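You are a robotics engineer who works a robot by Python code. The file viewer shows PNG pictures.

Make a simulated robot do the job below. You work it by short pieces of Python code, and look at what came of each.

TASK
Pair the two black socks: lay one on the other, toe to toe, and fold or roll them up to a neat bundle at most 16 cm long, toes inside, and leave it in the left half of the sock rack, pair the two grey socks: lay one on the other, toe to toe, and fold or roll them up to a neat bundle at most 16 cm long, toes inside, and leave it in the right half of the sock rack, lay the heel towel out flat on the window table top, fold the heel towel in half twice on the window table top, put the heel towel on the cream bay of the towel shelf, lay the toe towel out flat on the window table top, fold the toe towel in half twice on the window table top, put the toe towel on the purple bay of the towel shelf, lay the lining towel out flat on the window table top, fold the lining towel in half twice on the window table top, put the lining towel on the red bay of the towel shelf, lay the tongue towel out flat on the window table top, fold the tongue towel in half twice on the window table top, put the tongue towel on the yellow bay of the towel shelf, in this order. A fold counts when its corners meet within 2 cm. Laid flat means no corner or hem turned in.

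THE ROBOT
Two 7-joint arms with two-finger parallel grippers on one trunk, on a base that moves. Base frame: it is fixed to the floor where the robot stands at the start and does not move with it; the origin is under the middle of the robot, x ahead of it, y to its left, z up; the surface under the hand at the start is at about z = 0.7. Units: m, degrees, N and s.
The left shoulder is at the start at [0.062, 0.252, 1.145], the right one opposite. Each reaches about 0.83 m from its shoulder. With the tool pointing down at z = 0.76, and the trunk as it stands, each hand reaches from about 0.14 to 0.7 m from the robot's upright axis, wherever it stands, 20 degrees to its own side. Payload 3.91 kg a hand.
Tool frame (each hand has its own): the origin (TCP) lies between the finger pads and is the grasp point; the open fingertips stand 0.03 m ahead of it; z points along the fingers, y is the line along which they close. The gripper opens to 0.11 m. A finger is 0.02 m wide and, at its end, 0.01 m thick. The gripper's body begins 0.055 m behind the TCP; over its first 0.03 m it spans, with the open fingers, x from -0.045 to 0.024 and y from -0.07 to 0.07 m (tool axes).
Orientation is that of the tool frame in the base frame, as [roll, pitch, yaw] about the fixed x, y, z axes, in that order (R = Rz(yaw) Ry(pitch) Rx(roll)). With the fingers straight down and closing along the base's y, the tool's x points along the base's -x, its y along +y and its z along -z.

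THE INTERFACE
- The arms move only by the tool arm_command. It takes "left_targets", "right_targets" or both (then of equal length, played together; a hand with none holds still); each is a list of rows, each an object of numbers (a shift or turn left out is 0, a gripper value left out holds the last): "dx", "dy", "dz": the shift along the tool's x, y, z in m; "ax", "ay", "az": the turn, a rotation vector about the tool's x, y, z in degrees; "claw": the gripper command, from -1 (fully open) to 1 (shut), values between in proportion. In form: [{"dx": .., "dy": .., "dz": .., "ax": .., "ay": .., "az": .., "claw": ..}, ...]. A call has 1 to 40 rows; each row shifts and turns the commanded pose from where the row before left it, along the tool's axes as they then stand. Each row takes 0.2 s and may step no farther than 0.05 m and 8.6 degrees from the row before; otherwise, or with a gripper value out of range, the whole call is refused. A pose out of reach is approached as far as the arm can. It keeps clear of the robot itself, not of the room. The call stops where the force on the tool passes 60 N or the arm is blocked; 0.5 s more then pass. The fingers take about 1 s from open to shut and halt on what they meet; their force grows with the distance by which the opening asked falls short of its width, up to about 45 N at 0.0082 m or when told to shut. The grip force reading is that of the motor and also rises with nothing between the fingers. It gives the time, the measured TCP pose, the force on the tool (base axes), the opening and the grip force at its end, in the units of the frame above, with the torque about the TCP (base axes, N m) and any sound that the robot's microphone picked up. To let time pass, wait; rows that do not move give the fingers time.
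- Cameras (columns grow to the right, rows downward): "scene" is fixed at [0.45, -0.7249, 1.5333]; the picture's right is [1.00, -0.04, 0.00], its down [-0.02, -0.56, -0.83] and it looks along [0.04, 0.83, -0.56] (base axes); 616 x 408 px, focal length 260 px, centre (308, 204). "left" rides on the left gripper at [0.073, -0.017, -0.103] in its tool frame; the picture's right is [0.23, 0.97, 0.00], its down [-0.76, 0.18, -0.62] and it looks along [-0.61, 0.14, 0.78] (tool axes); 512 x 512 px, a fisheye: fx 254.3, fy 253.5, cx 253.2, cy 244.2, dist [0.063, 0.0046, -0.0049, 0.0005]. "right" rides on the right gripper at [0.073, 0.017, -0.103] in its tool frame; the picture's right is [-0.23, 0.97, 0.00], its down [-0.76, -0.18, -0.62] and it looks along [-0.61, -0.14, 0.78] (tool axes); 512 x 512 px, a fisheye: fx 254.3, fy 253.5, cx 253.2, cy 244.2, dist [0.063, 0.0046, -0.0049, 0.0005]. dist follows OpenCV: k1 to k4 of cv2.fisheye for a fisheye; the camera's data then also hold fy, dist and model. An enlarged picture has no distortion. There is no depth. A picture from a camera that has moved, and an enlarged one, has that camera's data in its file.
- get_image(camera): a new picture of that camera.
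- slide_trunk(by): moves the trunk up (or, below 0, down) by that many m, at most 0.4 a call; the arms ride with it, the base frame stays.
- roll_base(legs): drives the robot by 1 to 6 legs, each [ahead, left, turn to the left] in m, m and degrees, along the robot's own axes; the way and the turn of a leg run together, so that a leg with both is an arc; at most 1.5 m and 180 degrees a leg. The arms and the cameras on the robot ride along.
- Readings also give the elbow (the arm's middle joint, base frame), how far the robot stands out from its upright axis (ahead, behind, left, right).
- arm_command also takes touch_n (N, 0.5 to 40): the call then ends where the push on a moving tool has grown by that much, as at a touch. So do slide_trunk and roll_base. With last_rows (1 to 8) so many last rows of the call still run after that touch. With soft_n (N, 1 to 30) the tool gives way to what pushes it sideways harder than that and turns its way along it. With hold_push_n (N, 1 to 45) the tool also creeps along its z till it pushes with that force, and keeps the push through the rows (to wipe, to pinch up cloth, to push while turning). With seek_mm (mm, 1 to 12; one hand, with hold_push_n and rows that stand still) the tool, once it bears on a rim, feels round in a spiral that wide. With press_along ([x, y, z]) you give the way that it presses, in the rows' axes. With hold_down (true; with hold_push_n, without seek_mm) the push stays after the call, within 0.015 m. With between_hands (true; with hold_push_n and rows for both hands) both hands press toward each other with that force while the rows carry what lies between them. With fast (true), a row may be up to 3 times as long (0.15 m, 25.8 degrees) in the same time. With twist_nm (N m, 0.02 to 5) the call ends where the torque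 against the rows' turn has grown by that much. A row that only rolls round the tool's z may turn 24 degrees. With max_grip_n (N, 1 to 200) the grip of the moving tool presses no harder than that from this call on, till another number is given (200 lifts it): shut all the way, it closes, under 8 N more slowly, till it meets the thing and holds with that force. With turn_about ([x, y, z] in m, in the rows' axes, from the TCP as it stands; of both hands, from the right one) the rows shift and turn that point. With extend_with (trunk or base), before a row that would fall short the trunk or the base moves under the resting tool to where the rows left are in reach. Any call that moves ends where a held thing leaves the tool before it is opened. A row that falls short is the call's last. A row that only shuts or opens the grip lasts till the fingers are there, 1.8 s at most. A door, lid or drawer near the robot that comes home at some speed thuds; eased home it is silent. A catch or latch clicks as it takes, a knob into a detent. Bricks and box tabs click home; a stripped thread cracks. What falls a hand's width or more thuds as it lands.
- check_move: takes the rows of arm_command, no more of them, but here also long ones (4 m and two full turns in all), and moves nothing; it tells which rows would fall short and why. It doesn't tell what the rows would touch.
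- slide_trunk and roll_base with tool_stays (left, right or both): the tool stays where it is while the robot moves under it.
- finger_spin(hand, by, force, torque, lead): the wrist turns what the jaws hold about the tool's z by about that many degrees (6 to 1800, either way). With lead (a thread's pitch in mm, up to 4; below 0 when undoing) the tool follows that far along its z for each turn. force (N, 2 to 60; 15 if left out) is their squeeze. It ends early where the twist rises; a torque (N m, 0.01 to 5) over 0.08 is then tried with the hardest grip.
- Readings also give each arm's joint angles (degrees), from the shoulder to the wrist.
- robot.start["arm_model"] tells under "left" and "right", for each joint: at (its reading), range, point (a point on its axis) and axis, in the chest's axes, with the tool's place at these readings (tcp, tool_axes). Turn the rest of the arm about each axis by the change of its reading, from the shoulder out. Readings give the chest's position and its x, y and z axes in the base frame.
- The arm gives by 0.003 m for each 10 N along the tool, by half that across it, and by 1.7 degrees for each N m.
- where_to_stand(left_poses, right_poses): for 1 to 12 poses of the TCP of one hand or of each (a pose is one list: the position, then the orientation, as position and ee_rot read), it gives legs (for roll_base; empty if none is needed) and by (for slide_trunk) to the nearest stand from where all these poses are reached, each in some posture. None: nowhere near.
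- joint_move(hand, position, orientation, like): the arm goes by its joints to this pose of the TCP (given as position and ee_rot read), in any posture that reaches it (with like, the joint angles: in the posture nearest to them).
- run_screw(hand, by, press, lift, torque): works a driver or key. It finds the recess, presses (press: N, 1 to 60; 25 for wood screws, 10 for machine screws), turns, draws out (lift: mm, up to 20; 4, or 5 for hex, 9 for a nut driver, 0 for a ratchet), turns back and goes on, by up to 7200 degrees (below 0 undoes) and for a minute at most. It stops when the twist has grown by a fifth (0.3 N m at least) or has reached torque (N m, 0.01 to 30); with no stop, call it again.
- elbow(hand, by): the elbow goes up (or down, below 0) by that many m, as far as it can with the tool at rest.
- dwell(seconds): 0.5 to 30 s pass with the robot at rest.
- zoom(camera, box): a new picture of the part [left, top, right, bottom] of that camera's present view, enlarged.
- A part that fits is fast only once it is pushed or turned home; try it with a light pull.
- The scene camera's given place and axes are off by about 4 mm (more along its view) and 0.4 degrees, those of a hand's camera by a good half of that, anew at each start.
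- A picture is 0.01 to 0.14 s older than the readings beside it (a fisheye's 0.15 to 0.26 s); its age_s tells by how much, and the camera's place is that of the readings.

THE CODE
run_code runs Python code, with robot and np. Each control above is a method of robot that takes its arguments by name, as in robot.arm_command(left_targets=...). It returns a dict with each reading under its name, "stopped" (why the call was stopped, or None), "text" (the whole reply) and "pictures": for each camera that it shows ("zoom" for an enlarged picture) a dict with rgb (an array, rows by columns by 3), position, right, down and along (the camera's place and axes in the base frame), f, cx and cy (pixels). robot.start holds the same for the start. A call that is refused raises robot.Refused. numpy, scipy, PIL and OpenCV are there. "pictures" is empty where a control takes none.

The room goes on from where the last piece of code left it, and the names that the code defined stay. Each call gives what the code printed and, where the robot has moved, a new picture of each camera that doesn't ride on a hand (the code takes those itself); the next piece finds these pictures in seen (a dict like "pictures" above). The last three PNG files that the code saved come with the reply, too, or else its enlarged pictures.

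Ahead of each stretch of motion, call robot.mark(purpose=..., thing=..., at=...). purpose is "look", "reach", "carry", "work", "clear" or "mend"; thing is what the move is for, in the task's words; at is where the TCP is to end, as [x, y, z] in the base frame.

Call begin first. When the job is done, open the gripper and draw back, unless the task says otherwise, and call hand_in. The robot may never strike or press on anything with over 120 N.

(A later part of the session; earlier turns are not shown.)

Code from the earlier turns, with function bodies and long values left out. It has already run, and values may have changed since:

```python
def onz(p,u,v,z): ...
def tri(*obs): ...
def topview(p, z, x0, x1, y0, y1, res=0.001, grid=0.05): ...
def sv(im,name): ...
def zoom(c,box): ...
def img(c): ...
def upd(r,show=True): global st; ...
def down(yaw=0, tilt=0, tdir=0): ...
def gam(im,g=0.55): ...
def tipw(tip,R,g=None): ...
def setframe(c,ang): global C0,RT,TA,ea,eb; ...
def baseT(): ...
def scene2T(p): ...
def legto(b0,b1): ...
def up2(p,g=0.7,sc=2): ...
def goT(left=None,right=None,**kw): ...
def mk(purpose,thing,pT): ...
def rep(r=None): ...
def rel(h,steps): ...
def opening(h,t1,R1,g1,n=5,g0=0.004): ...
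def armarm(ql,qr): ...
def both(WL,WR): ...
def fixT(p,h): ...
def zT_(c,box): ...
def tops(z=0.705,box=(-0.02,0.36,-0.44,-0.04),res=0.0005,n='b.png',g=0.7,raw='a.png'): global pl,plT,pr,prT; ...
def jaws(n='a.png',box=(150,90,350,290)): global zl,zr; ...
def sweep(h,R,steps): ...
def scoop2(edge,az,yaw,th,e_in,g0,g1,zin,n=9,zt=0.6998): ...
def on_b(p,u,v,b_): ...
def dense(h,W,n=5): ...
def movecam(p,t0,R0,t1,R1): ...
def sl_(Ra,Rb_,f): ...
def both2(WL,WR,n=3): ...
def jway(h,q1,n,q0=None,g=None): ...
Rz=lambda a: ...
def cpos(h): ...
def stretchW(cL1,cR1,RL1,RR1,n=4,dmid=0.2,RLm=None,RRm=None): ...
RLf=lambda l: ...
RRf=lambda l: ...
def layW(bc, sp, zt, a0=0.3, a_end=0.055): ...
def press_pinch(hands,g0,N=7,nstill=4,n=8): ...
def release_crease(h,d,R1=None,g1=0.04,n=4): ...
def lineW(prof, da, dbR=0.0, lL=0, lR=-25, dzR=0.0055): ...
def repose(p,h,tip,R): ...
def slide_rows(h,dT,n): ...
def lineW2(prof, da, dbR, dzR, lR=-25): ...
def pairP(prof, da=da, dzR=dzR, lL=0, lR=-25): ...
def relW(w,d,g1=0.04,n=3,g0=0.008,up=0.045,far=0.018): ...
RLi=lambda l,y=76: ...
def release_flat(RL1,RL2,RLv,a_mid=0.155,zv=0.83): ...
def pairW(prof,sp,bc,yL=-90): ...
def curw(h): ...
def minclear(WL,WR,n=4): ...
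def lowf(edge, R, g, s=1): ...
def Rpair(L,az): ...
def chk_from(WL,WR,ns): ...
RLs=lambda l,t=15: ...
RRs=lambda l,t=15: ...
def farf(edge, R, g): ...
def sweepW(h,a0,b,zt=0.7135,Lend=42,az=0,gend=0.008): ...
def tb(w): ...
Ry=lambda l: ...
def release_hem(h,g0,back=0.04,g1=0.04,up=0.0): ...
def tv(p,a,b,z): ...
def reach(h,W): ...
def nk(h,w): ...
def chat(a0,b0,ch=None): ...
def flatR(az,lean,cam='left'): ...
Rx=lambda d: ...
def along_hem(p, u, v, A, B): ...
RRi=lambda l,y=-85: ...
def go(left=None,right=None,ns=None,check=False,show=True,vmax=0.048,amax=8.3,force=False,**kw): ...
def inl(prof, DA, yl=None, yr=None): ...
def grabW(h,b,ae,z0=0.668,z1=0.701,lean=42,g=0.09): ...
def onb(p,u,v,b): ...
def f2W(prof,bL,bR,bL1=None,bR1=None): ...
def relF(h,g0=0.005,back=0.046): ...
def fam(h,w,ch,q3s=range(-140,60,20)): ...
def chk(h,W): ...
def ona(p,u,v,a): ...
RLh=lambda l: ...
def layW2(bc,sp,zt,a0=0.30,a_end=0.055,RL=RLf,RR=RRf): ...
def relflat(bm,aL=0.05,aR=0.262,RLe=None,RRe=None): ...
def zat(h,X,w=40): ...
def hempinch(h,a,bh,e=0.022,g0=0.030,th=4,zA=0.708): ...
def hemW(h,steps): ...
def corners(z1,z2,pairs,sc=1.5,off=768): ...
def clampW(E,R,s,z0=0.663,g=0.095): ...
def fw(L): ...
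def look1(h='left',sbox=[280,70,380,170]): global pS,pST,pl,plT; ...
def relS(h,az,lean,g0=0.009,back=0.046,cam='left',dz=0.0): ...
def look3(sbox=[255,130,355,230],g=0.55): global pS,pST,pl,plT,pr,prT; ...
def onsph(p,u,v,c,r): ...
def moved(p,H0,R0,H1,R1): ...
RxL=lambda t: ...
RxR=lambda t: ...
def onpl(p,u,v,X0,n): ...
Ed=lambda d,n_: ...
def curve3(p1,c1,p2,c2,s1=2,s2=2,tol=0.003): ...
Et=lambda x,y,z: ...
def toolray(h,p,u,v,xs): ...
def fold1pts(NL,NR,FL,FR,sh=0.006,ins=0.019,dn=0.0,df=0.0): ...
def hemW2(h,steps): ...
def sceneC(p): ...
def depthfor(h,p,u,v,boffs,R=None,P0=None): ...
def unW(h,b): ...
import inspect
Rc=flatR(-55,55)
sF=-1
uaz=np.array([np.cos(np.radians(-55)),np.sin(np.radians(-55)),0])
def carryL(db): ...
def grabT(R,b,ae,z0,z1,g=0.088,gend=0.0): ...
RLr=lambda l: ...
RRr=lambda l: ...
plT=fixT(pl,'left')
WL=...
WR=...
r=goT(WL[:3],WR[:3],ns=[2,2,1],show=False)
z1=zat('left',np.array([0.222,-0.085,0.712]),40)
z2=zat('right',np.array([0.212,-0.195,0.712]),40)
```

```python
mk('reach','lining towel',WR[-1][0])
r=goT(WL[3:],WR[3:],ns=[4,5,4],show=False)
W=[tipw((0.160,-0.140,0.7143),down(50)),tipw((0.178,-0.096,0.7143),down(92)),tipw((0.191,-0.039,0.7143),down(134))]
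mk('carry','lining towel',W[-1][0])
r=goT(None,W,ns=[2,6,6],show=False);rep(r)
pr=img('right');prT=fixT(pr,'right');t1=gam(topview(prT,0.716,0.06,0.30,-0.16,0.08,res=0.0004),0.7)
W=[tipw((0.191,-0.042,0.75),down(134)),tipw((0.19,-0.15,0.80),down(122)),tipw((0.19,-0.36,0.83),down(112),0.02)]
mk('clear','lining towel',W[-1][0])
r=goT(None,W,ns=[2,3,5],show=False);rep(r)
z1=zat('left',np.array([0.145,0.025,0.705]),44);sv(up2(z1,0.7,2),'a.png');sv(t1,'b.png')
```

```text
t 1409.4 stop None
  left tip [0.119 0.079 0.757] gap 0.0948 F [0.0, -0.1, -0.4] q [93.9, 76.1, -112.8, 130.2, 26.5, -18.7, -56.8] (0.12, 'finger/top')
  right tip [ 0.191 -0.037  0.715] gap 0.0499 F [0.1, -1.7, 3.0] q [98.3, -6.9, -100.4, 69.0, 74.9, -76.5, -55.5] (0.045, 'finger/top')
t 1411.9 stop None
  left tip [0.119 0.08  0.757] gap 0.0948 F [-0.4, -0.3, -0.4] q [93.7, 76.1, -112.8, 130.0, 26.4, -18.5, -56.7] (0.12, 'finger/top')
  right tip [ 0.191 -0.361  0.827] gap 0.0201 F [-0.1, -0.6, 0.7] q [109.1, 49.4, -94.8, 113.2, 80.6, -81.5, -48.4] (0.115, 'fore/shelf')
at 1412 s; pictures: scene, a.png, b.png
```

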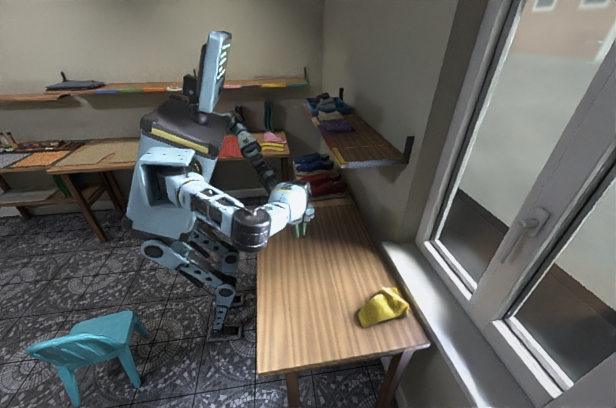

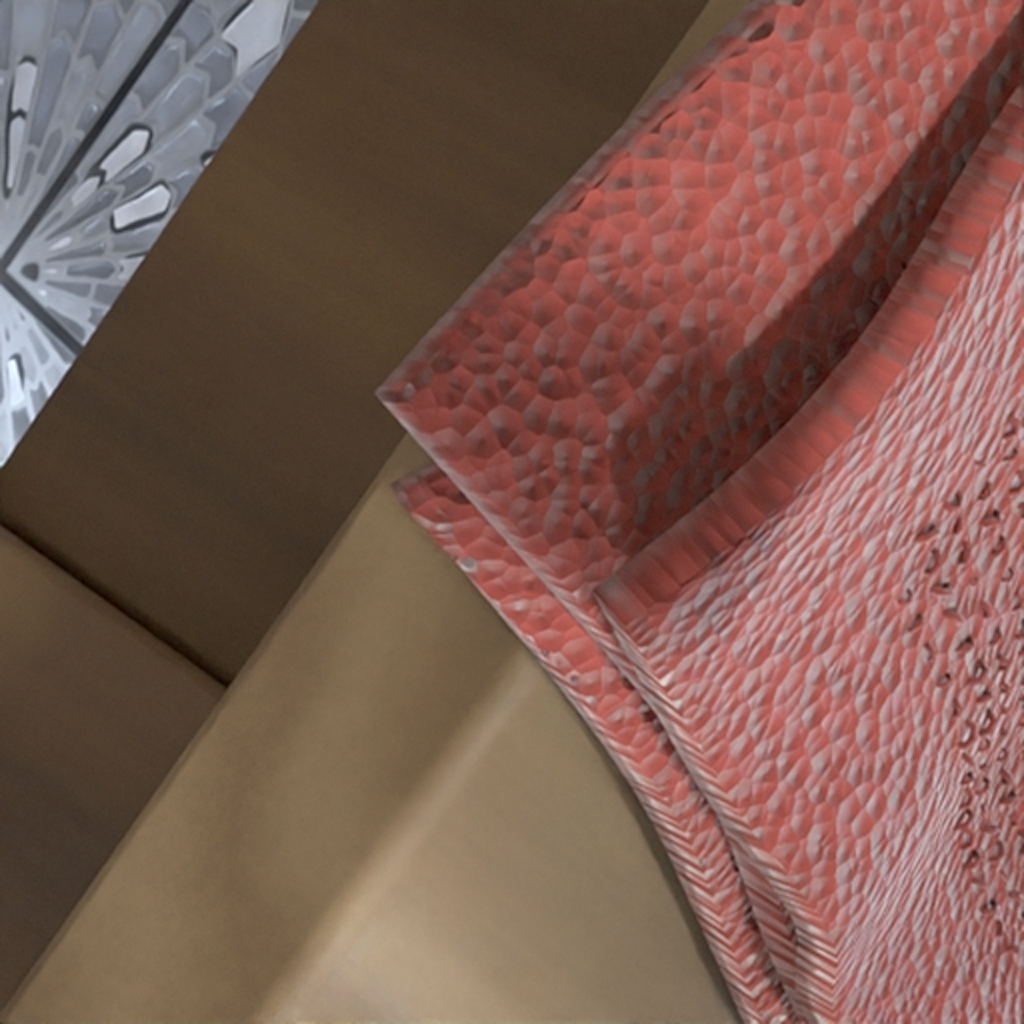

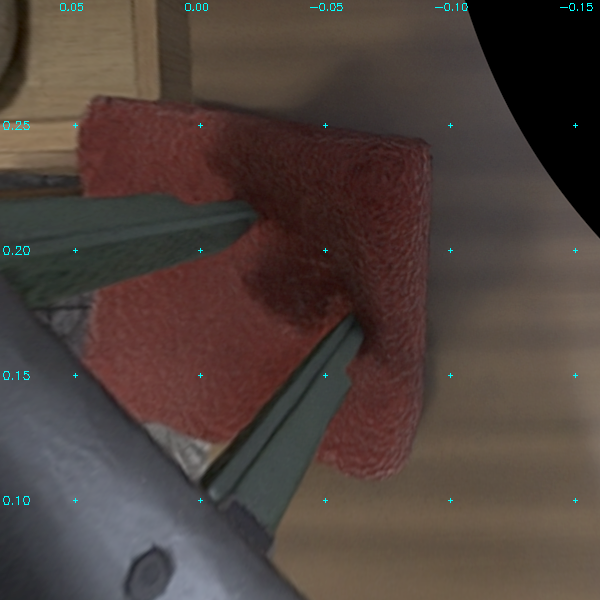

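```python
for nm,uv,zs in(('L2',(393,487),(0.692,0.699)),('L3',(378,395),(0.695,0.702)),('L4',(610,600),(0.718,0.724))):
    print(nm,[onz(z1,uv[0]/2,uv[1]/2,z).round(3) for z in zs])
E=np.array([0.156,0.0175,0.703])
pre=[lowf(E-uaz*0.072+[0,0,0.01],Rc,0.095,sF),lowf(E-uaz*0.056-[0,0,0.024],Rc,0.095,sF)]
W=clampW(E,Rc,sF)
mk('reach','lining towel',W[-1][0])
r=goT(pre+W,None,ns=[2,2,3,1,1,1,1,1,1,2],show=False);rep(r)
z1=zT_('left',[170,90,350,270]);sv(up2(z1,0.7,2),'a.png')
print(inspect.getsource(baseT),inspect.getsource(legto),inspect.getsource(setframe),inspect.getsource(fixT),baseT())
```

```text
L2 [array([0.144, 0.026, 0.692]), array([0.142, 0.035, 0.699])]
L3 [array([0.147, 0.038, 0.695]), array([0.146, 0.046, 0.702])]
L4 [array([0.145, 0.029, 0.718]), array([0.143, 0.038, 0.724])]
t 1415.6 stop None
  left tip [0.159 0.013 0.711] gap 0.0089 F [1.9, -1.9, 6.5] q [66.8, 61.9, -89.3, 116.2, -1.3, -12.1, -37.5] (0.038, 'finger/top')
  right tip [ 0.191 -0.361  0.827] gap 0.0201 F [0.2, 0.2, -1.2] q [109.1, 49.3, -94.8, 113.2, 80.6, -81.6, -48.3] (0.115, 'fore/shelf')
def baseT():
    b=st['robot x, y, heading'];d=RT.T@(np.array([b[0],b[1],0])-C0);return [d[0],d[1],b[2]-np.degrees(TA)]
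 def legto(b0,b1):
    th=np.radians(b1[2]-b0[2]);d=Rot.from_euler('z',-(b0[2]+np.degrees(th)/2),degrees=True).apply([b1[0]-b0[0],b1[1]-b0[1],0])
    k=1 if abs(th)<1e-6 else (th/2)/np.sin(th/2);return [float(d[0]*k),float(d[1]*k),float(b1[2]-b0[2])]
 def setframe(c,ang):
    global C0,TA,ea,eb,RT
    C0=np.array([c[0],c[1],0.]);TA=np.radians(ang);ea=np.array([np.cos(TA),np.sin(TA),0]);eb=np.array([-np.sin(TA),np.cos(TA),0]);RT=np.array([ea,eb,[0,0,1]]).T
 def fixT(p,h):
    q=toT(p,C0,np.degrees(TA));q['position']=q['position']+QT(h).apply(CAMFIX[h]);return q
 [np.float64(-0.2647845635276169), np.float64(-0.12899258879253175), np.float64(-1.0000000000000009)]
at 1416 s; pictures: scene, a.png
```

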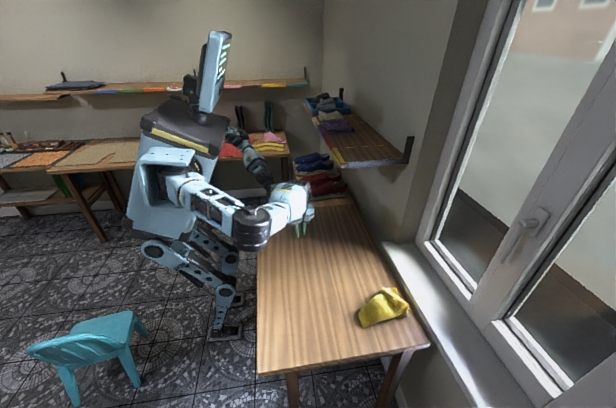

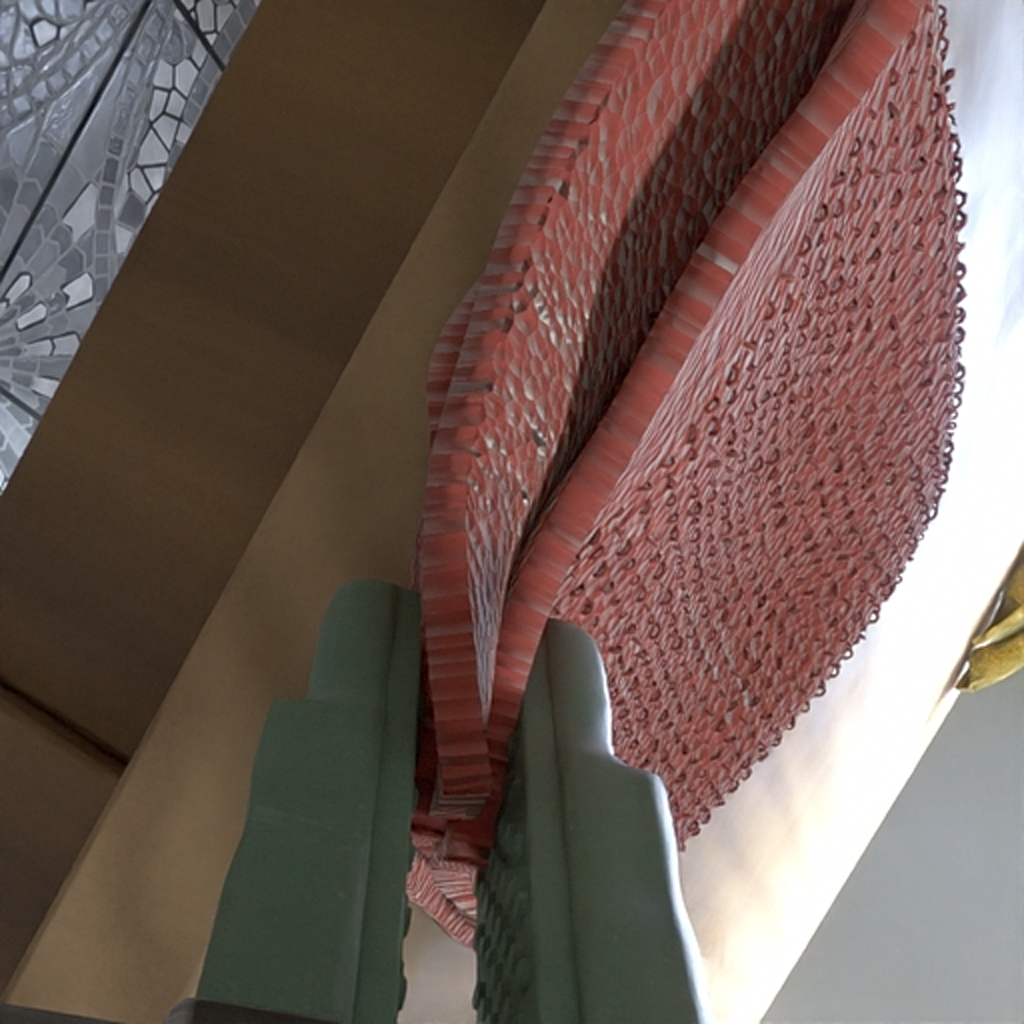

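```python
W=fw([(0.174,-0.007,0.755,-55,52),(0.205,-0.035,0.87,-50,48),(0.225,-0.035,0.95,-38,51)])
mk('carry','lining towel',(0.39,-0.16,1.155))
r=goT(W,None,ns=[2,3,2],show=False)
b0=baseT();leg=legto(b0,[-0.265,-0.314,-1.0]);print(leg)
r=upd(robot.roll_base(legs=[leg]),False);rep(r);print(baseT())
look3([255,130,375,250],g=0.7)
```

```text
[0.0031126323440689363, -0.18499552689087173, 8.881784197001252e-16]
t 1420.1 stop None
  left tip [ 0.226 -0.218  0.945] gap 0.0086 F [-0.3, -0.3, -0.9] q [114.0, 54.3, -96.2, 135.8, 39.5, -53.4, -28.7] (0.137, 'body/shelf')
  right tip [ 0.191 -0.541  0.827] gap 0.0201 F [0.3, -0.1, 0.9] q [109.1, 49.3, -94.8, 113.1, 80.5, -81.6, -48.3] (0.155, 'finger/top')
[np.float64(-0.26619744156600994), np.float64(-0.31337616662865203), np.float64(-1.0000000000000009)]
at 1420 s; pictures: scene, a.png, b.png
```

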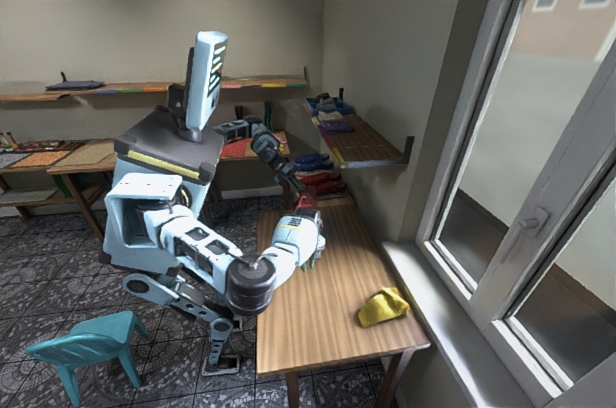

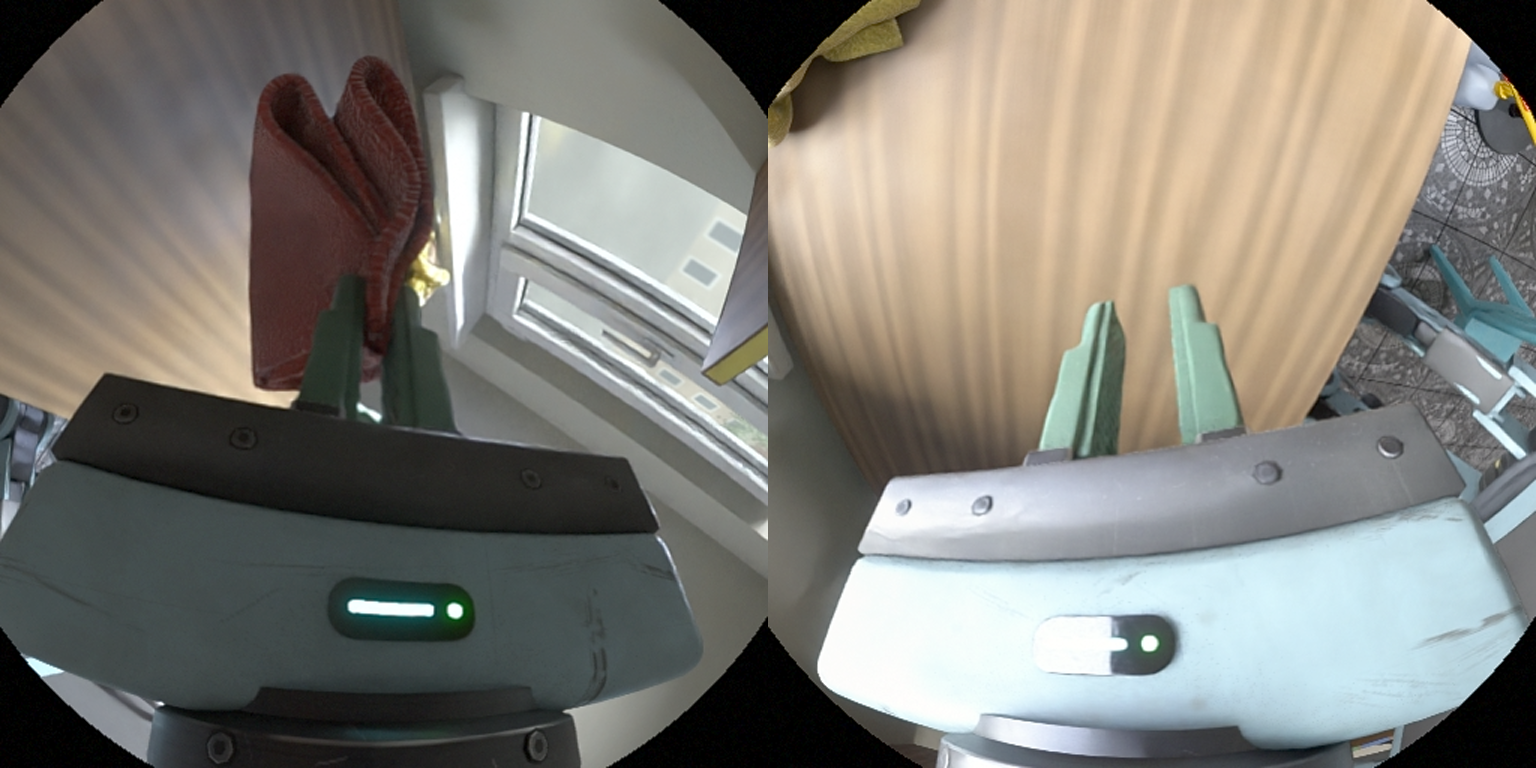

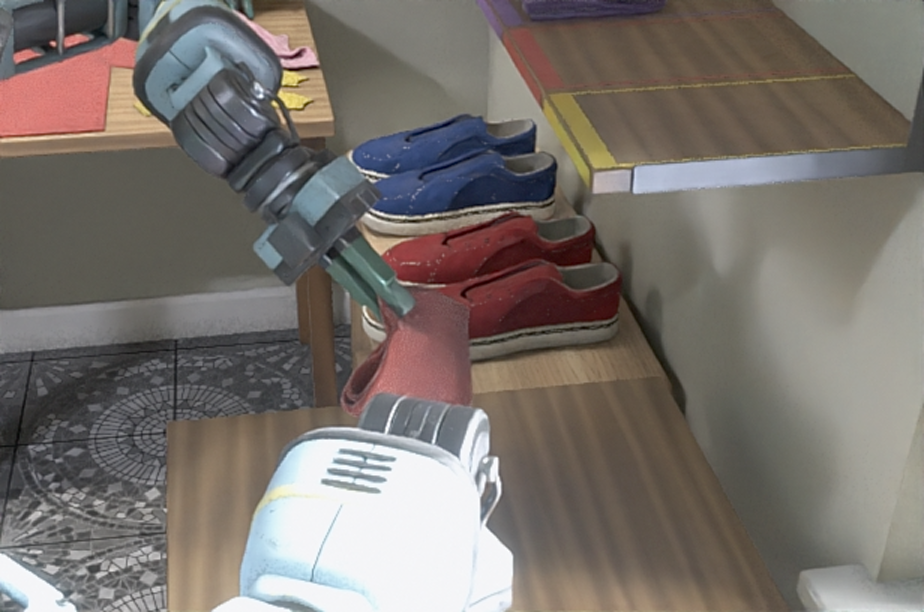

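```python
up,ld=carryL(-0.311)
W=fw([(0.235,-0.225,1.03,-26,53),(0.25,-0.21,1.14,-5,58),(0.275,-0.18,1.285,20,63)]+up[-2:])
goT(W+fw(ld),None,ns=[2,3,4,3,3,2,2,2,2,2,1],check=True);minclear(W+fw(ld),None,2)
r=goT(W,None,ns=[2,3,4,3,3],show=False);rep(r)
look1(sbox=[295,85,395,175]);sv(gam(topview(plT,1.119,0.33,0.62,-0.25,0.1,res=0.0005),0.6),'c.png')
```

```text
[2, 3, 4, 3, 3, 2, 2, 2, 2, 2, 1] every row is in reach
armarm (0.258, 'body', 'fore', 0) L (0.017, 'finger/shelf', 21) R (0.155, 'finger/top', 0) err 0
t 1423.9 stop None
  left tip [ 0.47  -0.089  1.3  ] gap 0.0085 F [0.1, 0.1, -0.7] q [146.9, 0.2, -93.2, 27.7, 55.4, -94.0, -27.8] (0.134, 'body/wall')
  right tip [ 0.19  -0.54   0.827] gap 0.0201 F [-0.8, 0.1, 0.2] q [109.1, 49.2, -94.8, 113.1, 80.5, -81.6, -48.3] (0.155, 'finger/top')
at 1425 s; pictures: scene, a.png, b.png, c.png
```

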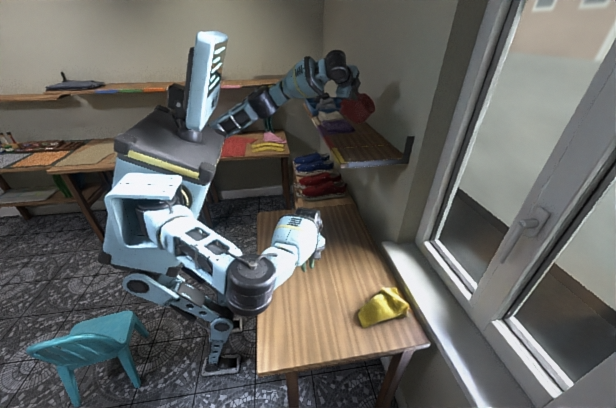

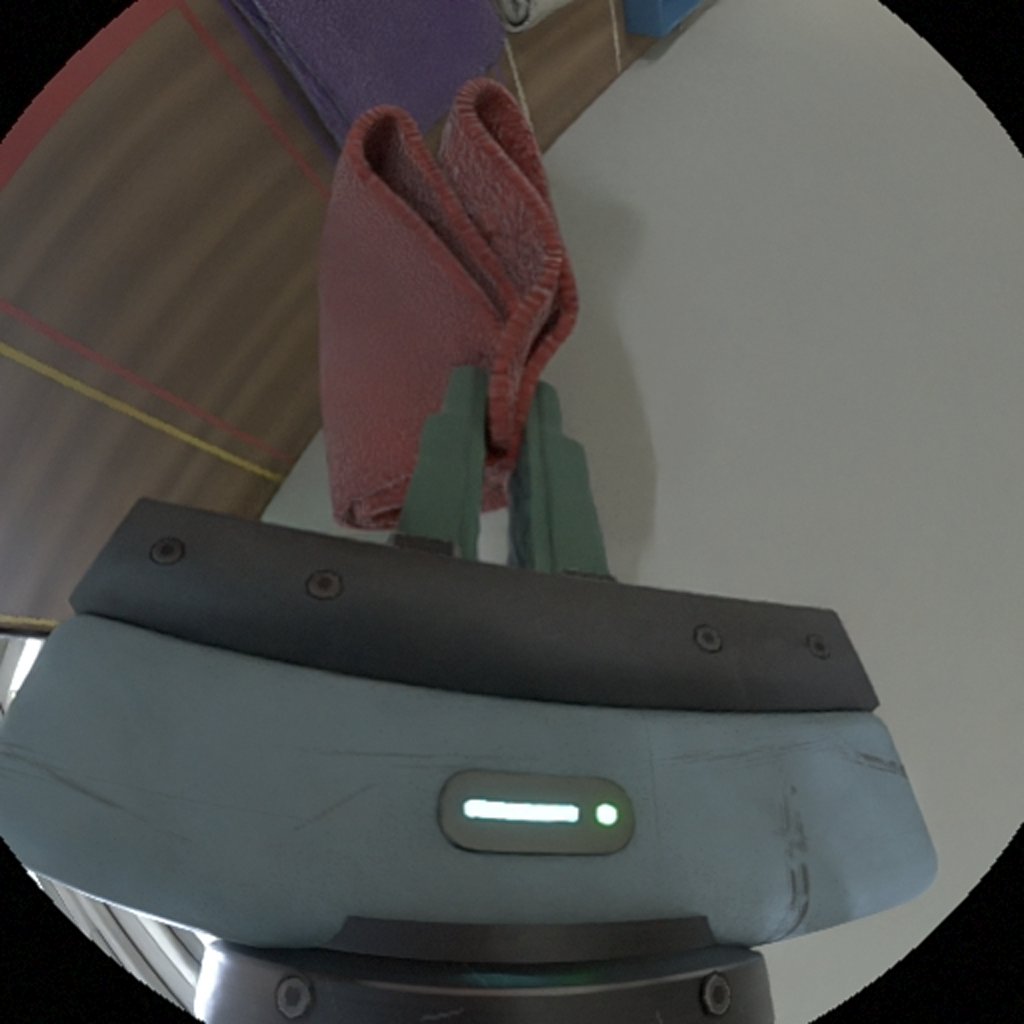

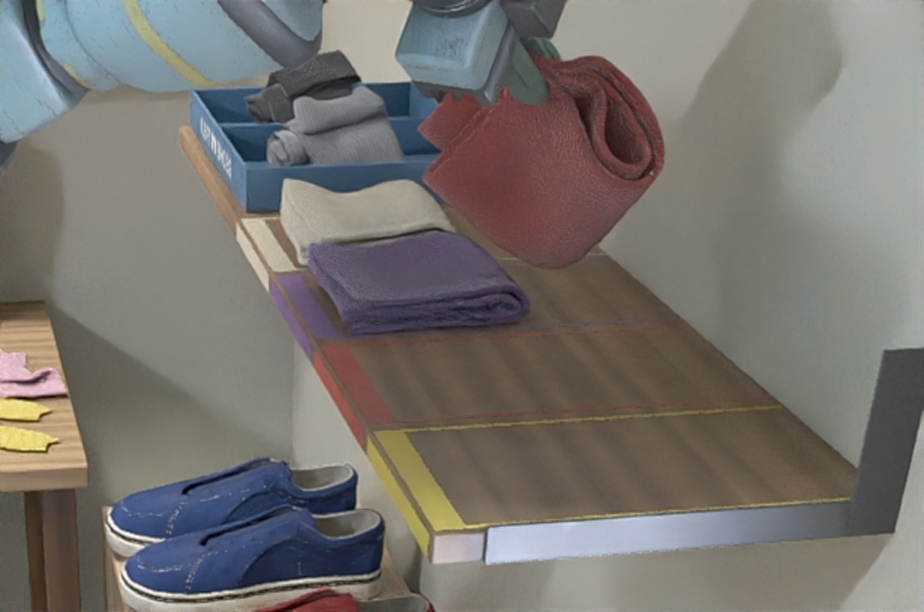

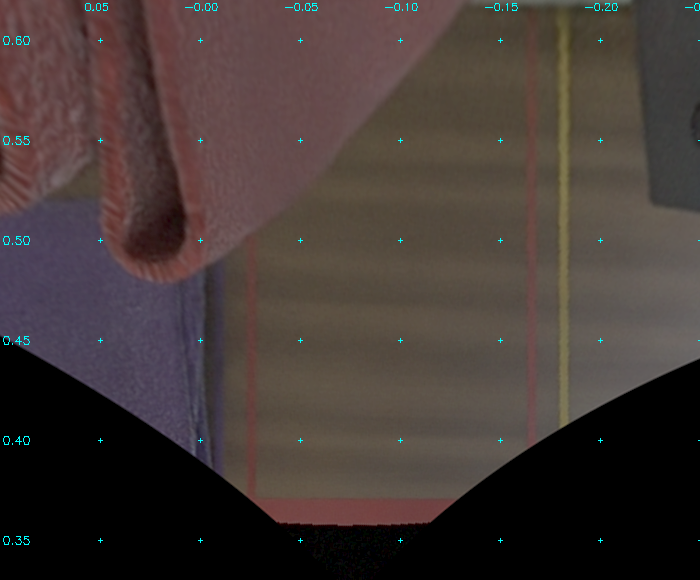

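```python
up,ld=carryL(-0.309)
r=goT(fw(ld[:3]),None,ns=[3,2,2],show=False);rep(r)
look1(sbox=[300,95,380,165])
```

```text
t 1426.8 stop None
  left tip [ 0.437 -0.114  1.198] gap 0.0085 F [0.5, 0.0, -0.1] q [139.3, 12.8, -88.0, 58.1, 58.1, -104.2, -9.3] (0.08, 'finger/shelf')
  right tip [ 0.191 -0.541  0.827] gap 0.0201 F [-0.8, 0.3, 0.8] q [109.1, 49.3, -94.8, 113.1, 80.5, -81.6, -48.3] (0.155, 'finger/top')
at 1427 s; pictures: scene, a.png, b.png
```

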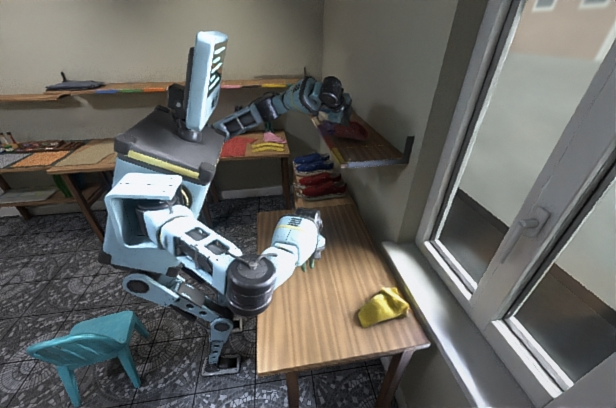

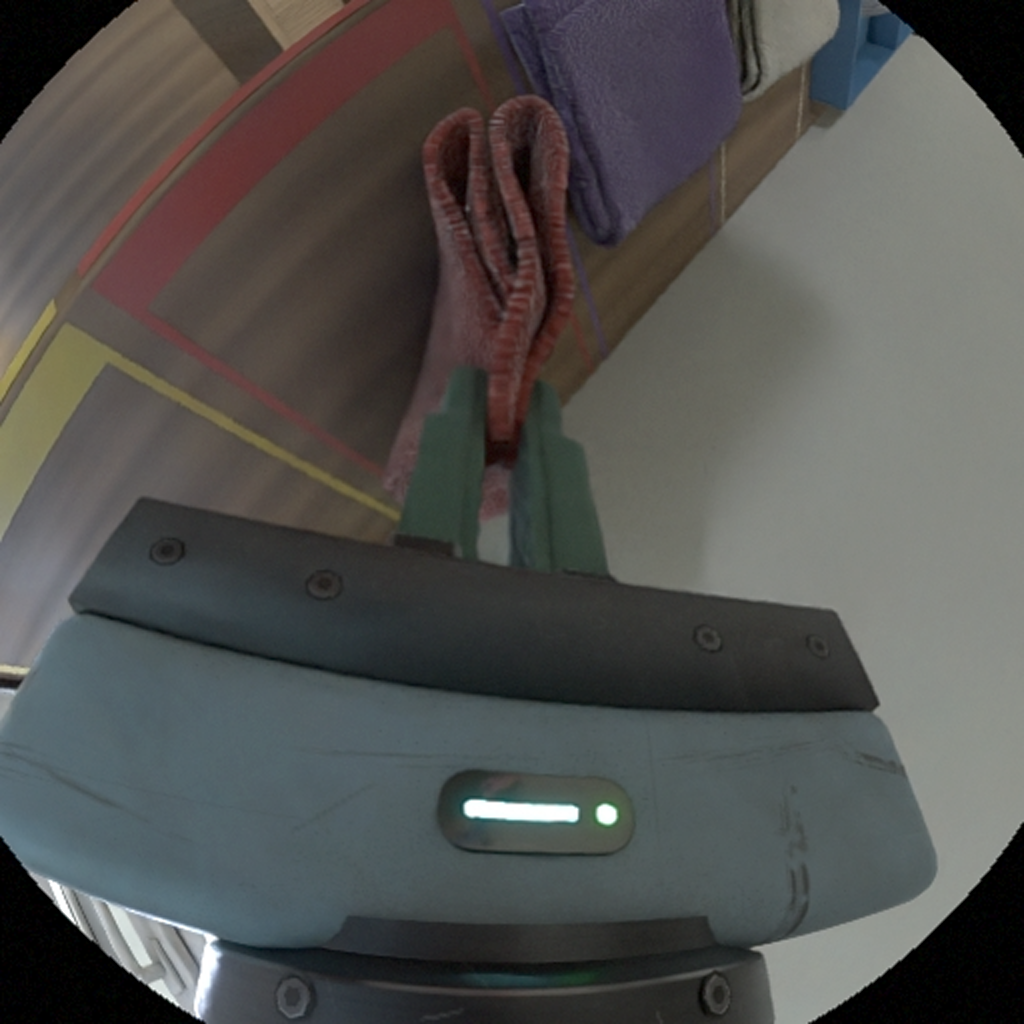

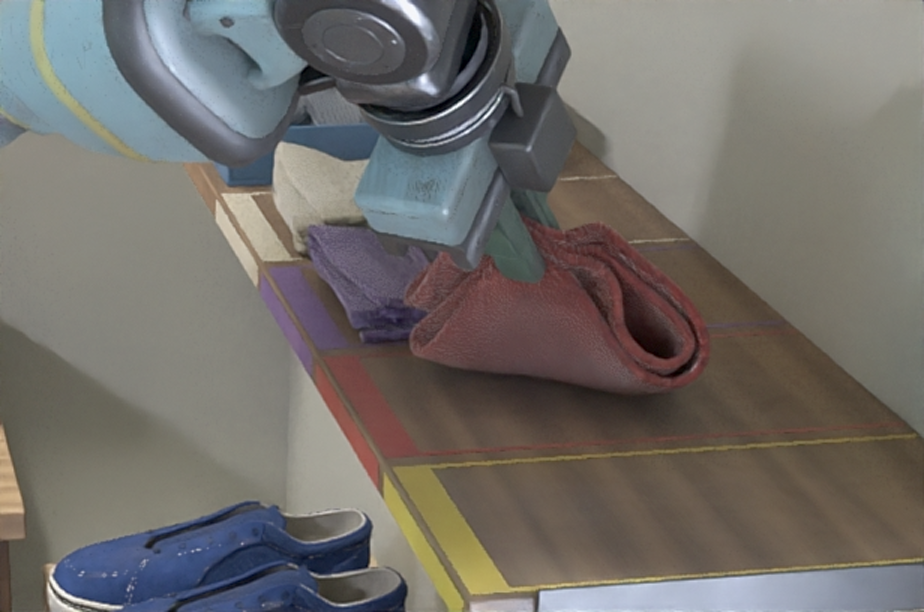

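```python
W=fw([(0.421,-0.127,1.166,45,45),(0.412,-0.137,1.144,45,45),(0.410,-0.139,1.136,45,46)])
r=goT(W,None,ns=[2,2,1],show=False);rep(r)
look1(sbox=[300,95,380,165]);sv(gam(topview(plT,1.122,0.33,0.58,-0.22,0.04,res=0.0004),0.6),'c.png')
```

```text
t 1428.7 stop None
  left tip [ 0.411 -0.137  1.137] gap 0.0085 F [0.4, 0.4, 3.9] q [134.8, 15.8, -89.9, 72.7, 57.8, -106.7, 2.4] (0.018, 'finger/shelf')
  right tip [ 0.19  -0.541  0.827] gap 0.0201 F [0.3, -0.1, 0.2] q [109.1, 49.3, -94.8, 113.1, 80.5, -81.6, -48.3] (0.155, 'finger/top')
at 1429 s; pictures: scene, a.png, b.png, c.png
```

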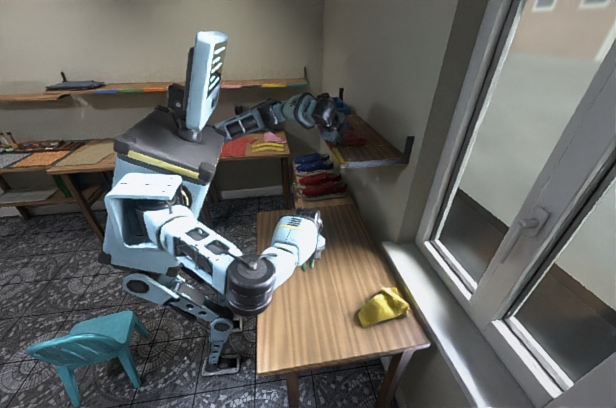

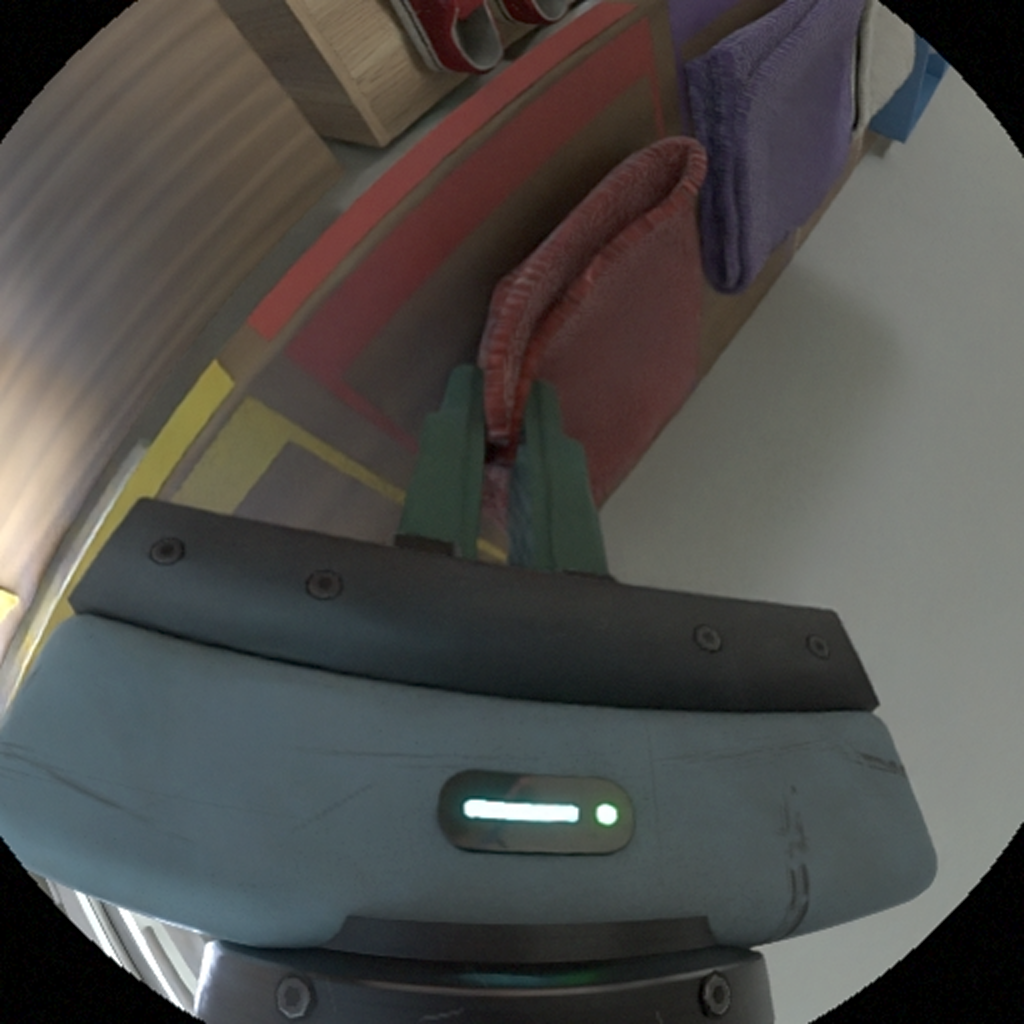

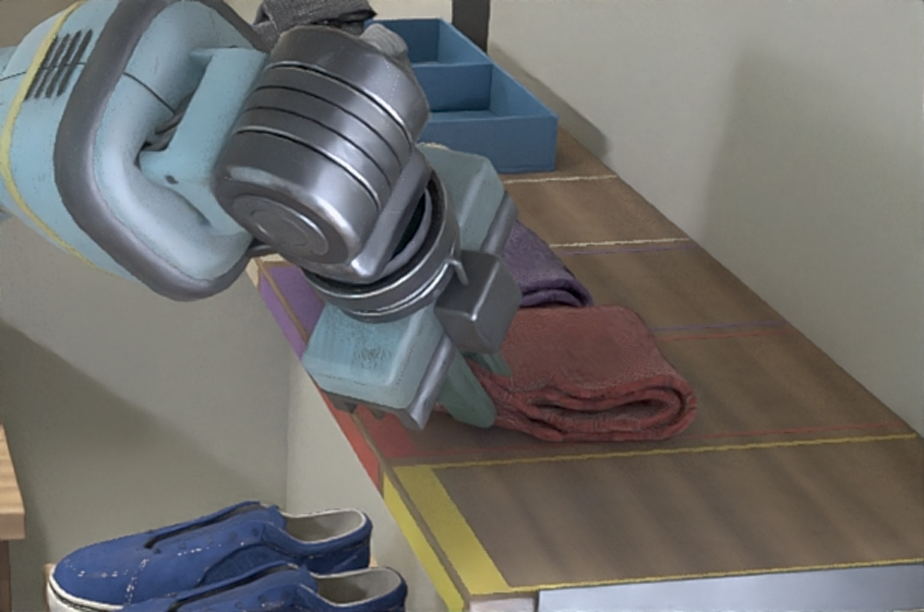

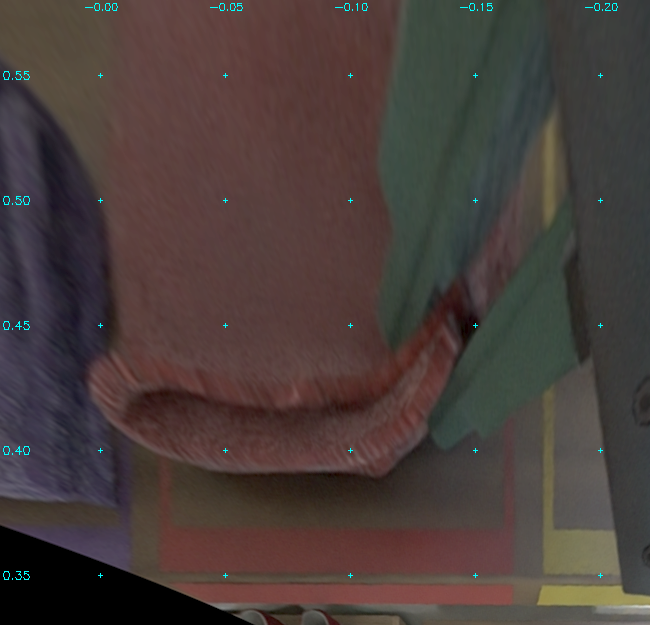

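```python
W=relS('left',45,44,dz=0.001)
mk('clear','lining towel',W[-1][0])
r=goT(W,None,ns=[1,1,1,1,2],show=False);rep(r)
look1(sbox=[315,110,375,160]);sv(gam(topview(plT,1.125,0.33,0.58,-0.22,0.04,res=0.0004),0.6),'c.png')
z1=zat('left',np.array([0.392,-0.152,1.13]),36);zs=sceneC(scene2T(zoom('scene',[328,130,354,150])))
sv(np.hstack([up2(z1,0.6,1.2)[:612],up2(zs,0.6,1.5)]),'a.png')
```

```text
t 1430.4 stop None
  left tip [ 0.371 -0.175  1.199] gap 0.05 F [-0.3, 0.6, 0.1] q [148.6, 10.5, -99.1, 70.9, 74.3, -106.7, 5.7] (0.083, 'finger/shelf')
  right tip [ 0.191 -0.541  0.827] gap 0.0201 F [0.8, 0.2, 0.2] q [109.0, 49.2, -94.9, 113.1, 80.5, -81.5, -48.3] (0.154, 'finger/top')
at 1430 s; pictures: scene, b.png, c.png, a.png
```

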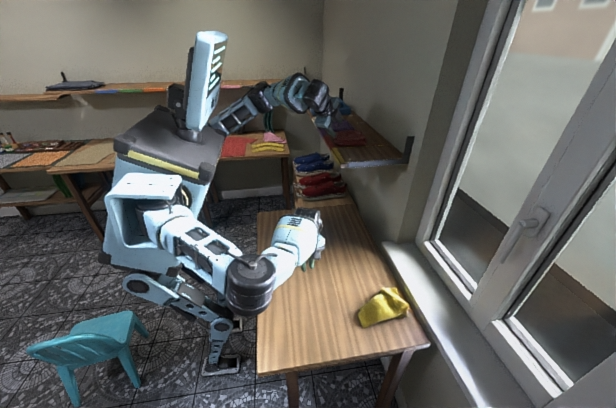

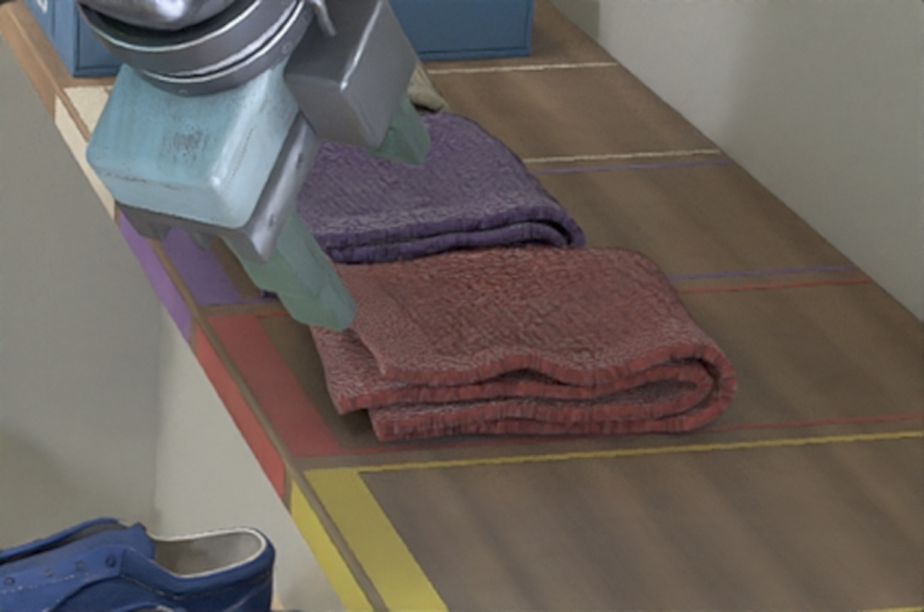

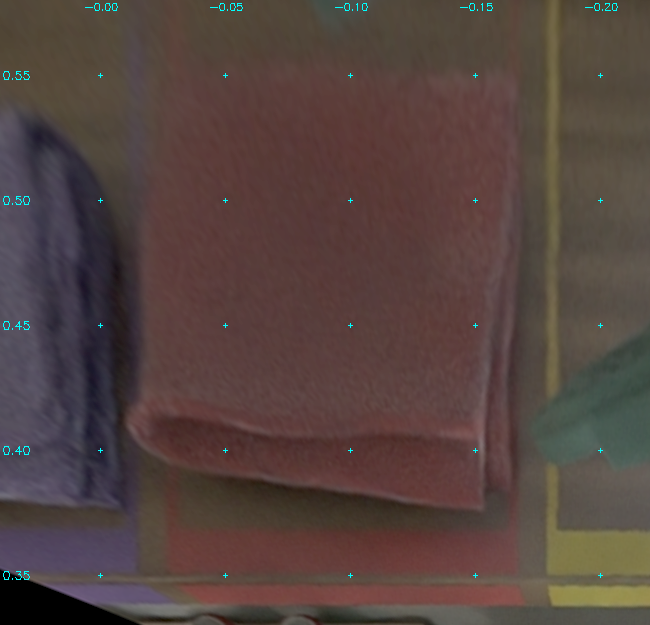

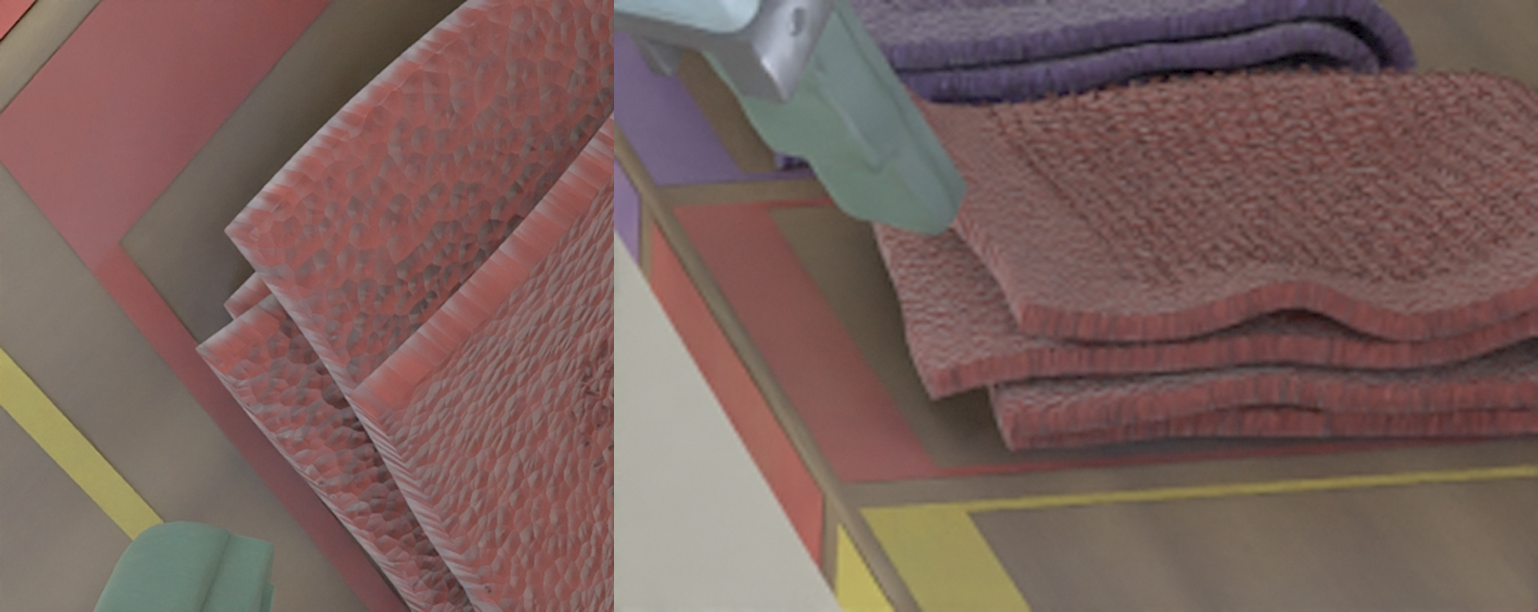

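```python
C=[]
for uv,uv2 in(((232,310),(1010,438)),((205,355),(1003,420)),((236,240),(932,385)),((372,405),(1025,320))):
    X,e=tri((z1,uv[0]/1.2,uv[1]/1.2),(zs,(uv2[0]-614)/1.5,uv2[1]/1.5));C.append(X);print(X,e)
C=np.array(C);print(np.round(np.linalg.norm(C[:,None,:2]-C[None,:,:2],axis=-1),3));print(np.round(np.linalg.norm(C[:,None]-C[None],axis=-1),3))
pS2=zoom('scene',[348,278,420,336]);pST2=sceneC(scene2T(pS2));sv(up2(pS2,0.9,2),'b.png')
```

```text
[ 0.3862 -0.1575  1.1251] [0.0014, 0.0014]
[ 0.3826 -0.1642  1.131 ] [0.0017, 0.0017]
[ 0.3721 -0.1557  1.1352] [0.0012, 0.0012]
[ 0.3879 -0.1575  1.1468] [0.001, 0.001]
[[0.    0.008 0.014 0.002]
 [0.008 0.    0.014 0.009]
 [0.014 0.014 0.    0.016]
 [0.002 0.009 0.016 0.   ]]
[[0.    0.01  0.017 0.022]
 [0.01  0.    0.014 0.018]
 [0.017 0.014 0.    0.02 ]
 [0.022 0.018 0.02  0.   ]]
at 1430 s; pictures: b.png
```

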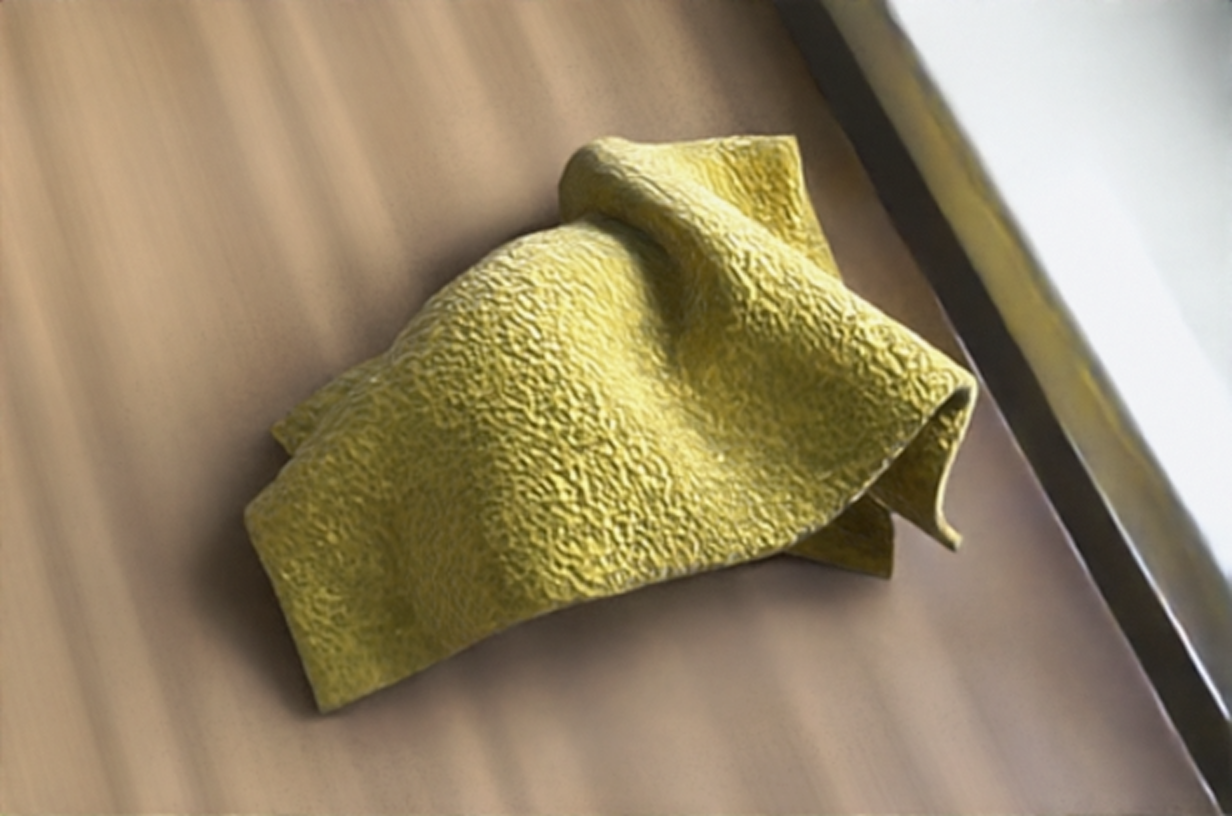

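```python
Rp=flatR(45,40)
W=[lowf((0.42,-0.15,1.175),Rp,0.05,-1),lowf((0.447,-0.143,1.156),Rp,0.05,-1),lowf((0.436,-0.143,1.1455),Rp,0.05,-1),lowf((0.402,-0.143,1.1445),Rp,0.05,-1),lowf((0.388,-0.155,1.18),Rp,0.05,-1)]
mk('work','lining towel',W[3][0])
r=goT(W,None,ns=[2,1,1,3,1],show=False)
z1=zat('left',np.array([0.392,-0.152,1.13]),44);zs=sceneC(scene2T(zoom('scene',[322,122,372,156])))
sv(np.hstack([up2(z1,0.6,1.2)[:612],up2(zs,0.6,1.5)]),'c.png')
WL=fw([(0.30,-0.205,1.19,25,48),(0.235,-0.21,1.08,0,42),(0.18,-0.195,0.91,0,28)])+[tipw((0.08,-0.185,0.79),RLs(18,10),0.06)]
WR=[tipw((0.23,-0.56,0.83),down(120,4,-20)),tipw((0.28,-0.60,0.83),down(133,10,-20)),tipw((0.335,-0.635,0.825),down(147,16,-20)),tipw((0.385,-0.665,0.812),down(160,22,-20),0.04)]
goT(WL,WR,ns=[3,4,4,4],check=True);minclear(WL,WR,3)
mk('reach','tongue towel',WR[-1][0])
r=goT(WL,WR,ns=[3,4,4,4],show=False);rep(r)
pr=img('right');prT=fixT(pr,'right');sv(up2(prT,0.9,2),'a.png');sv(gam(topview(prT,0.715,0.28,0.58,-0.80,-0.52,res=0.0004),0.9),'b.png')
```

```text
[4, 4, 4, 4] every row is in reach
armarm (0.256, 'body', 'fore', 2) L (0.079, 'finger/shelf', 0) R (0.138, 'finger/top', 11) err 0
t 1436.3 stop None
  left tip [ 0.082 -0.186  0.789] gap 0.06 F [-0.1, 0.7, -0.6] q [109.0, 44.0, -115.3, 142.3, 40.5, -72.1, 17.9] (0.109, 'finger/top')
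  right tip [ 0.384 -0.667  0.811] gap 0.0399 F [1.0, -0.2, 0.6] q [110.0, 44.8, -98.6, 79.9, 67.3, -64.2, -118.5] (0.137, 'finger/top')
at 1436 s; pictures: scene, c.png, a.png, b.png
```

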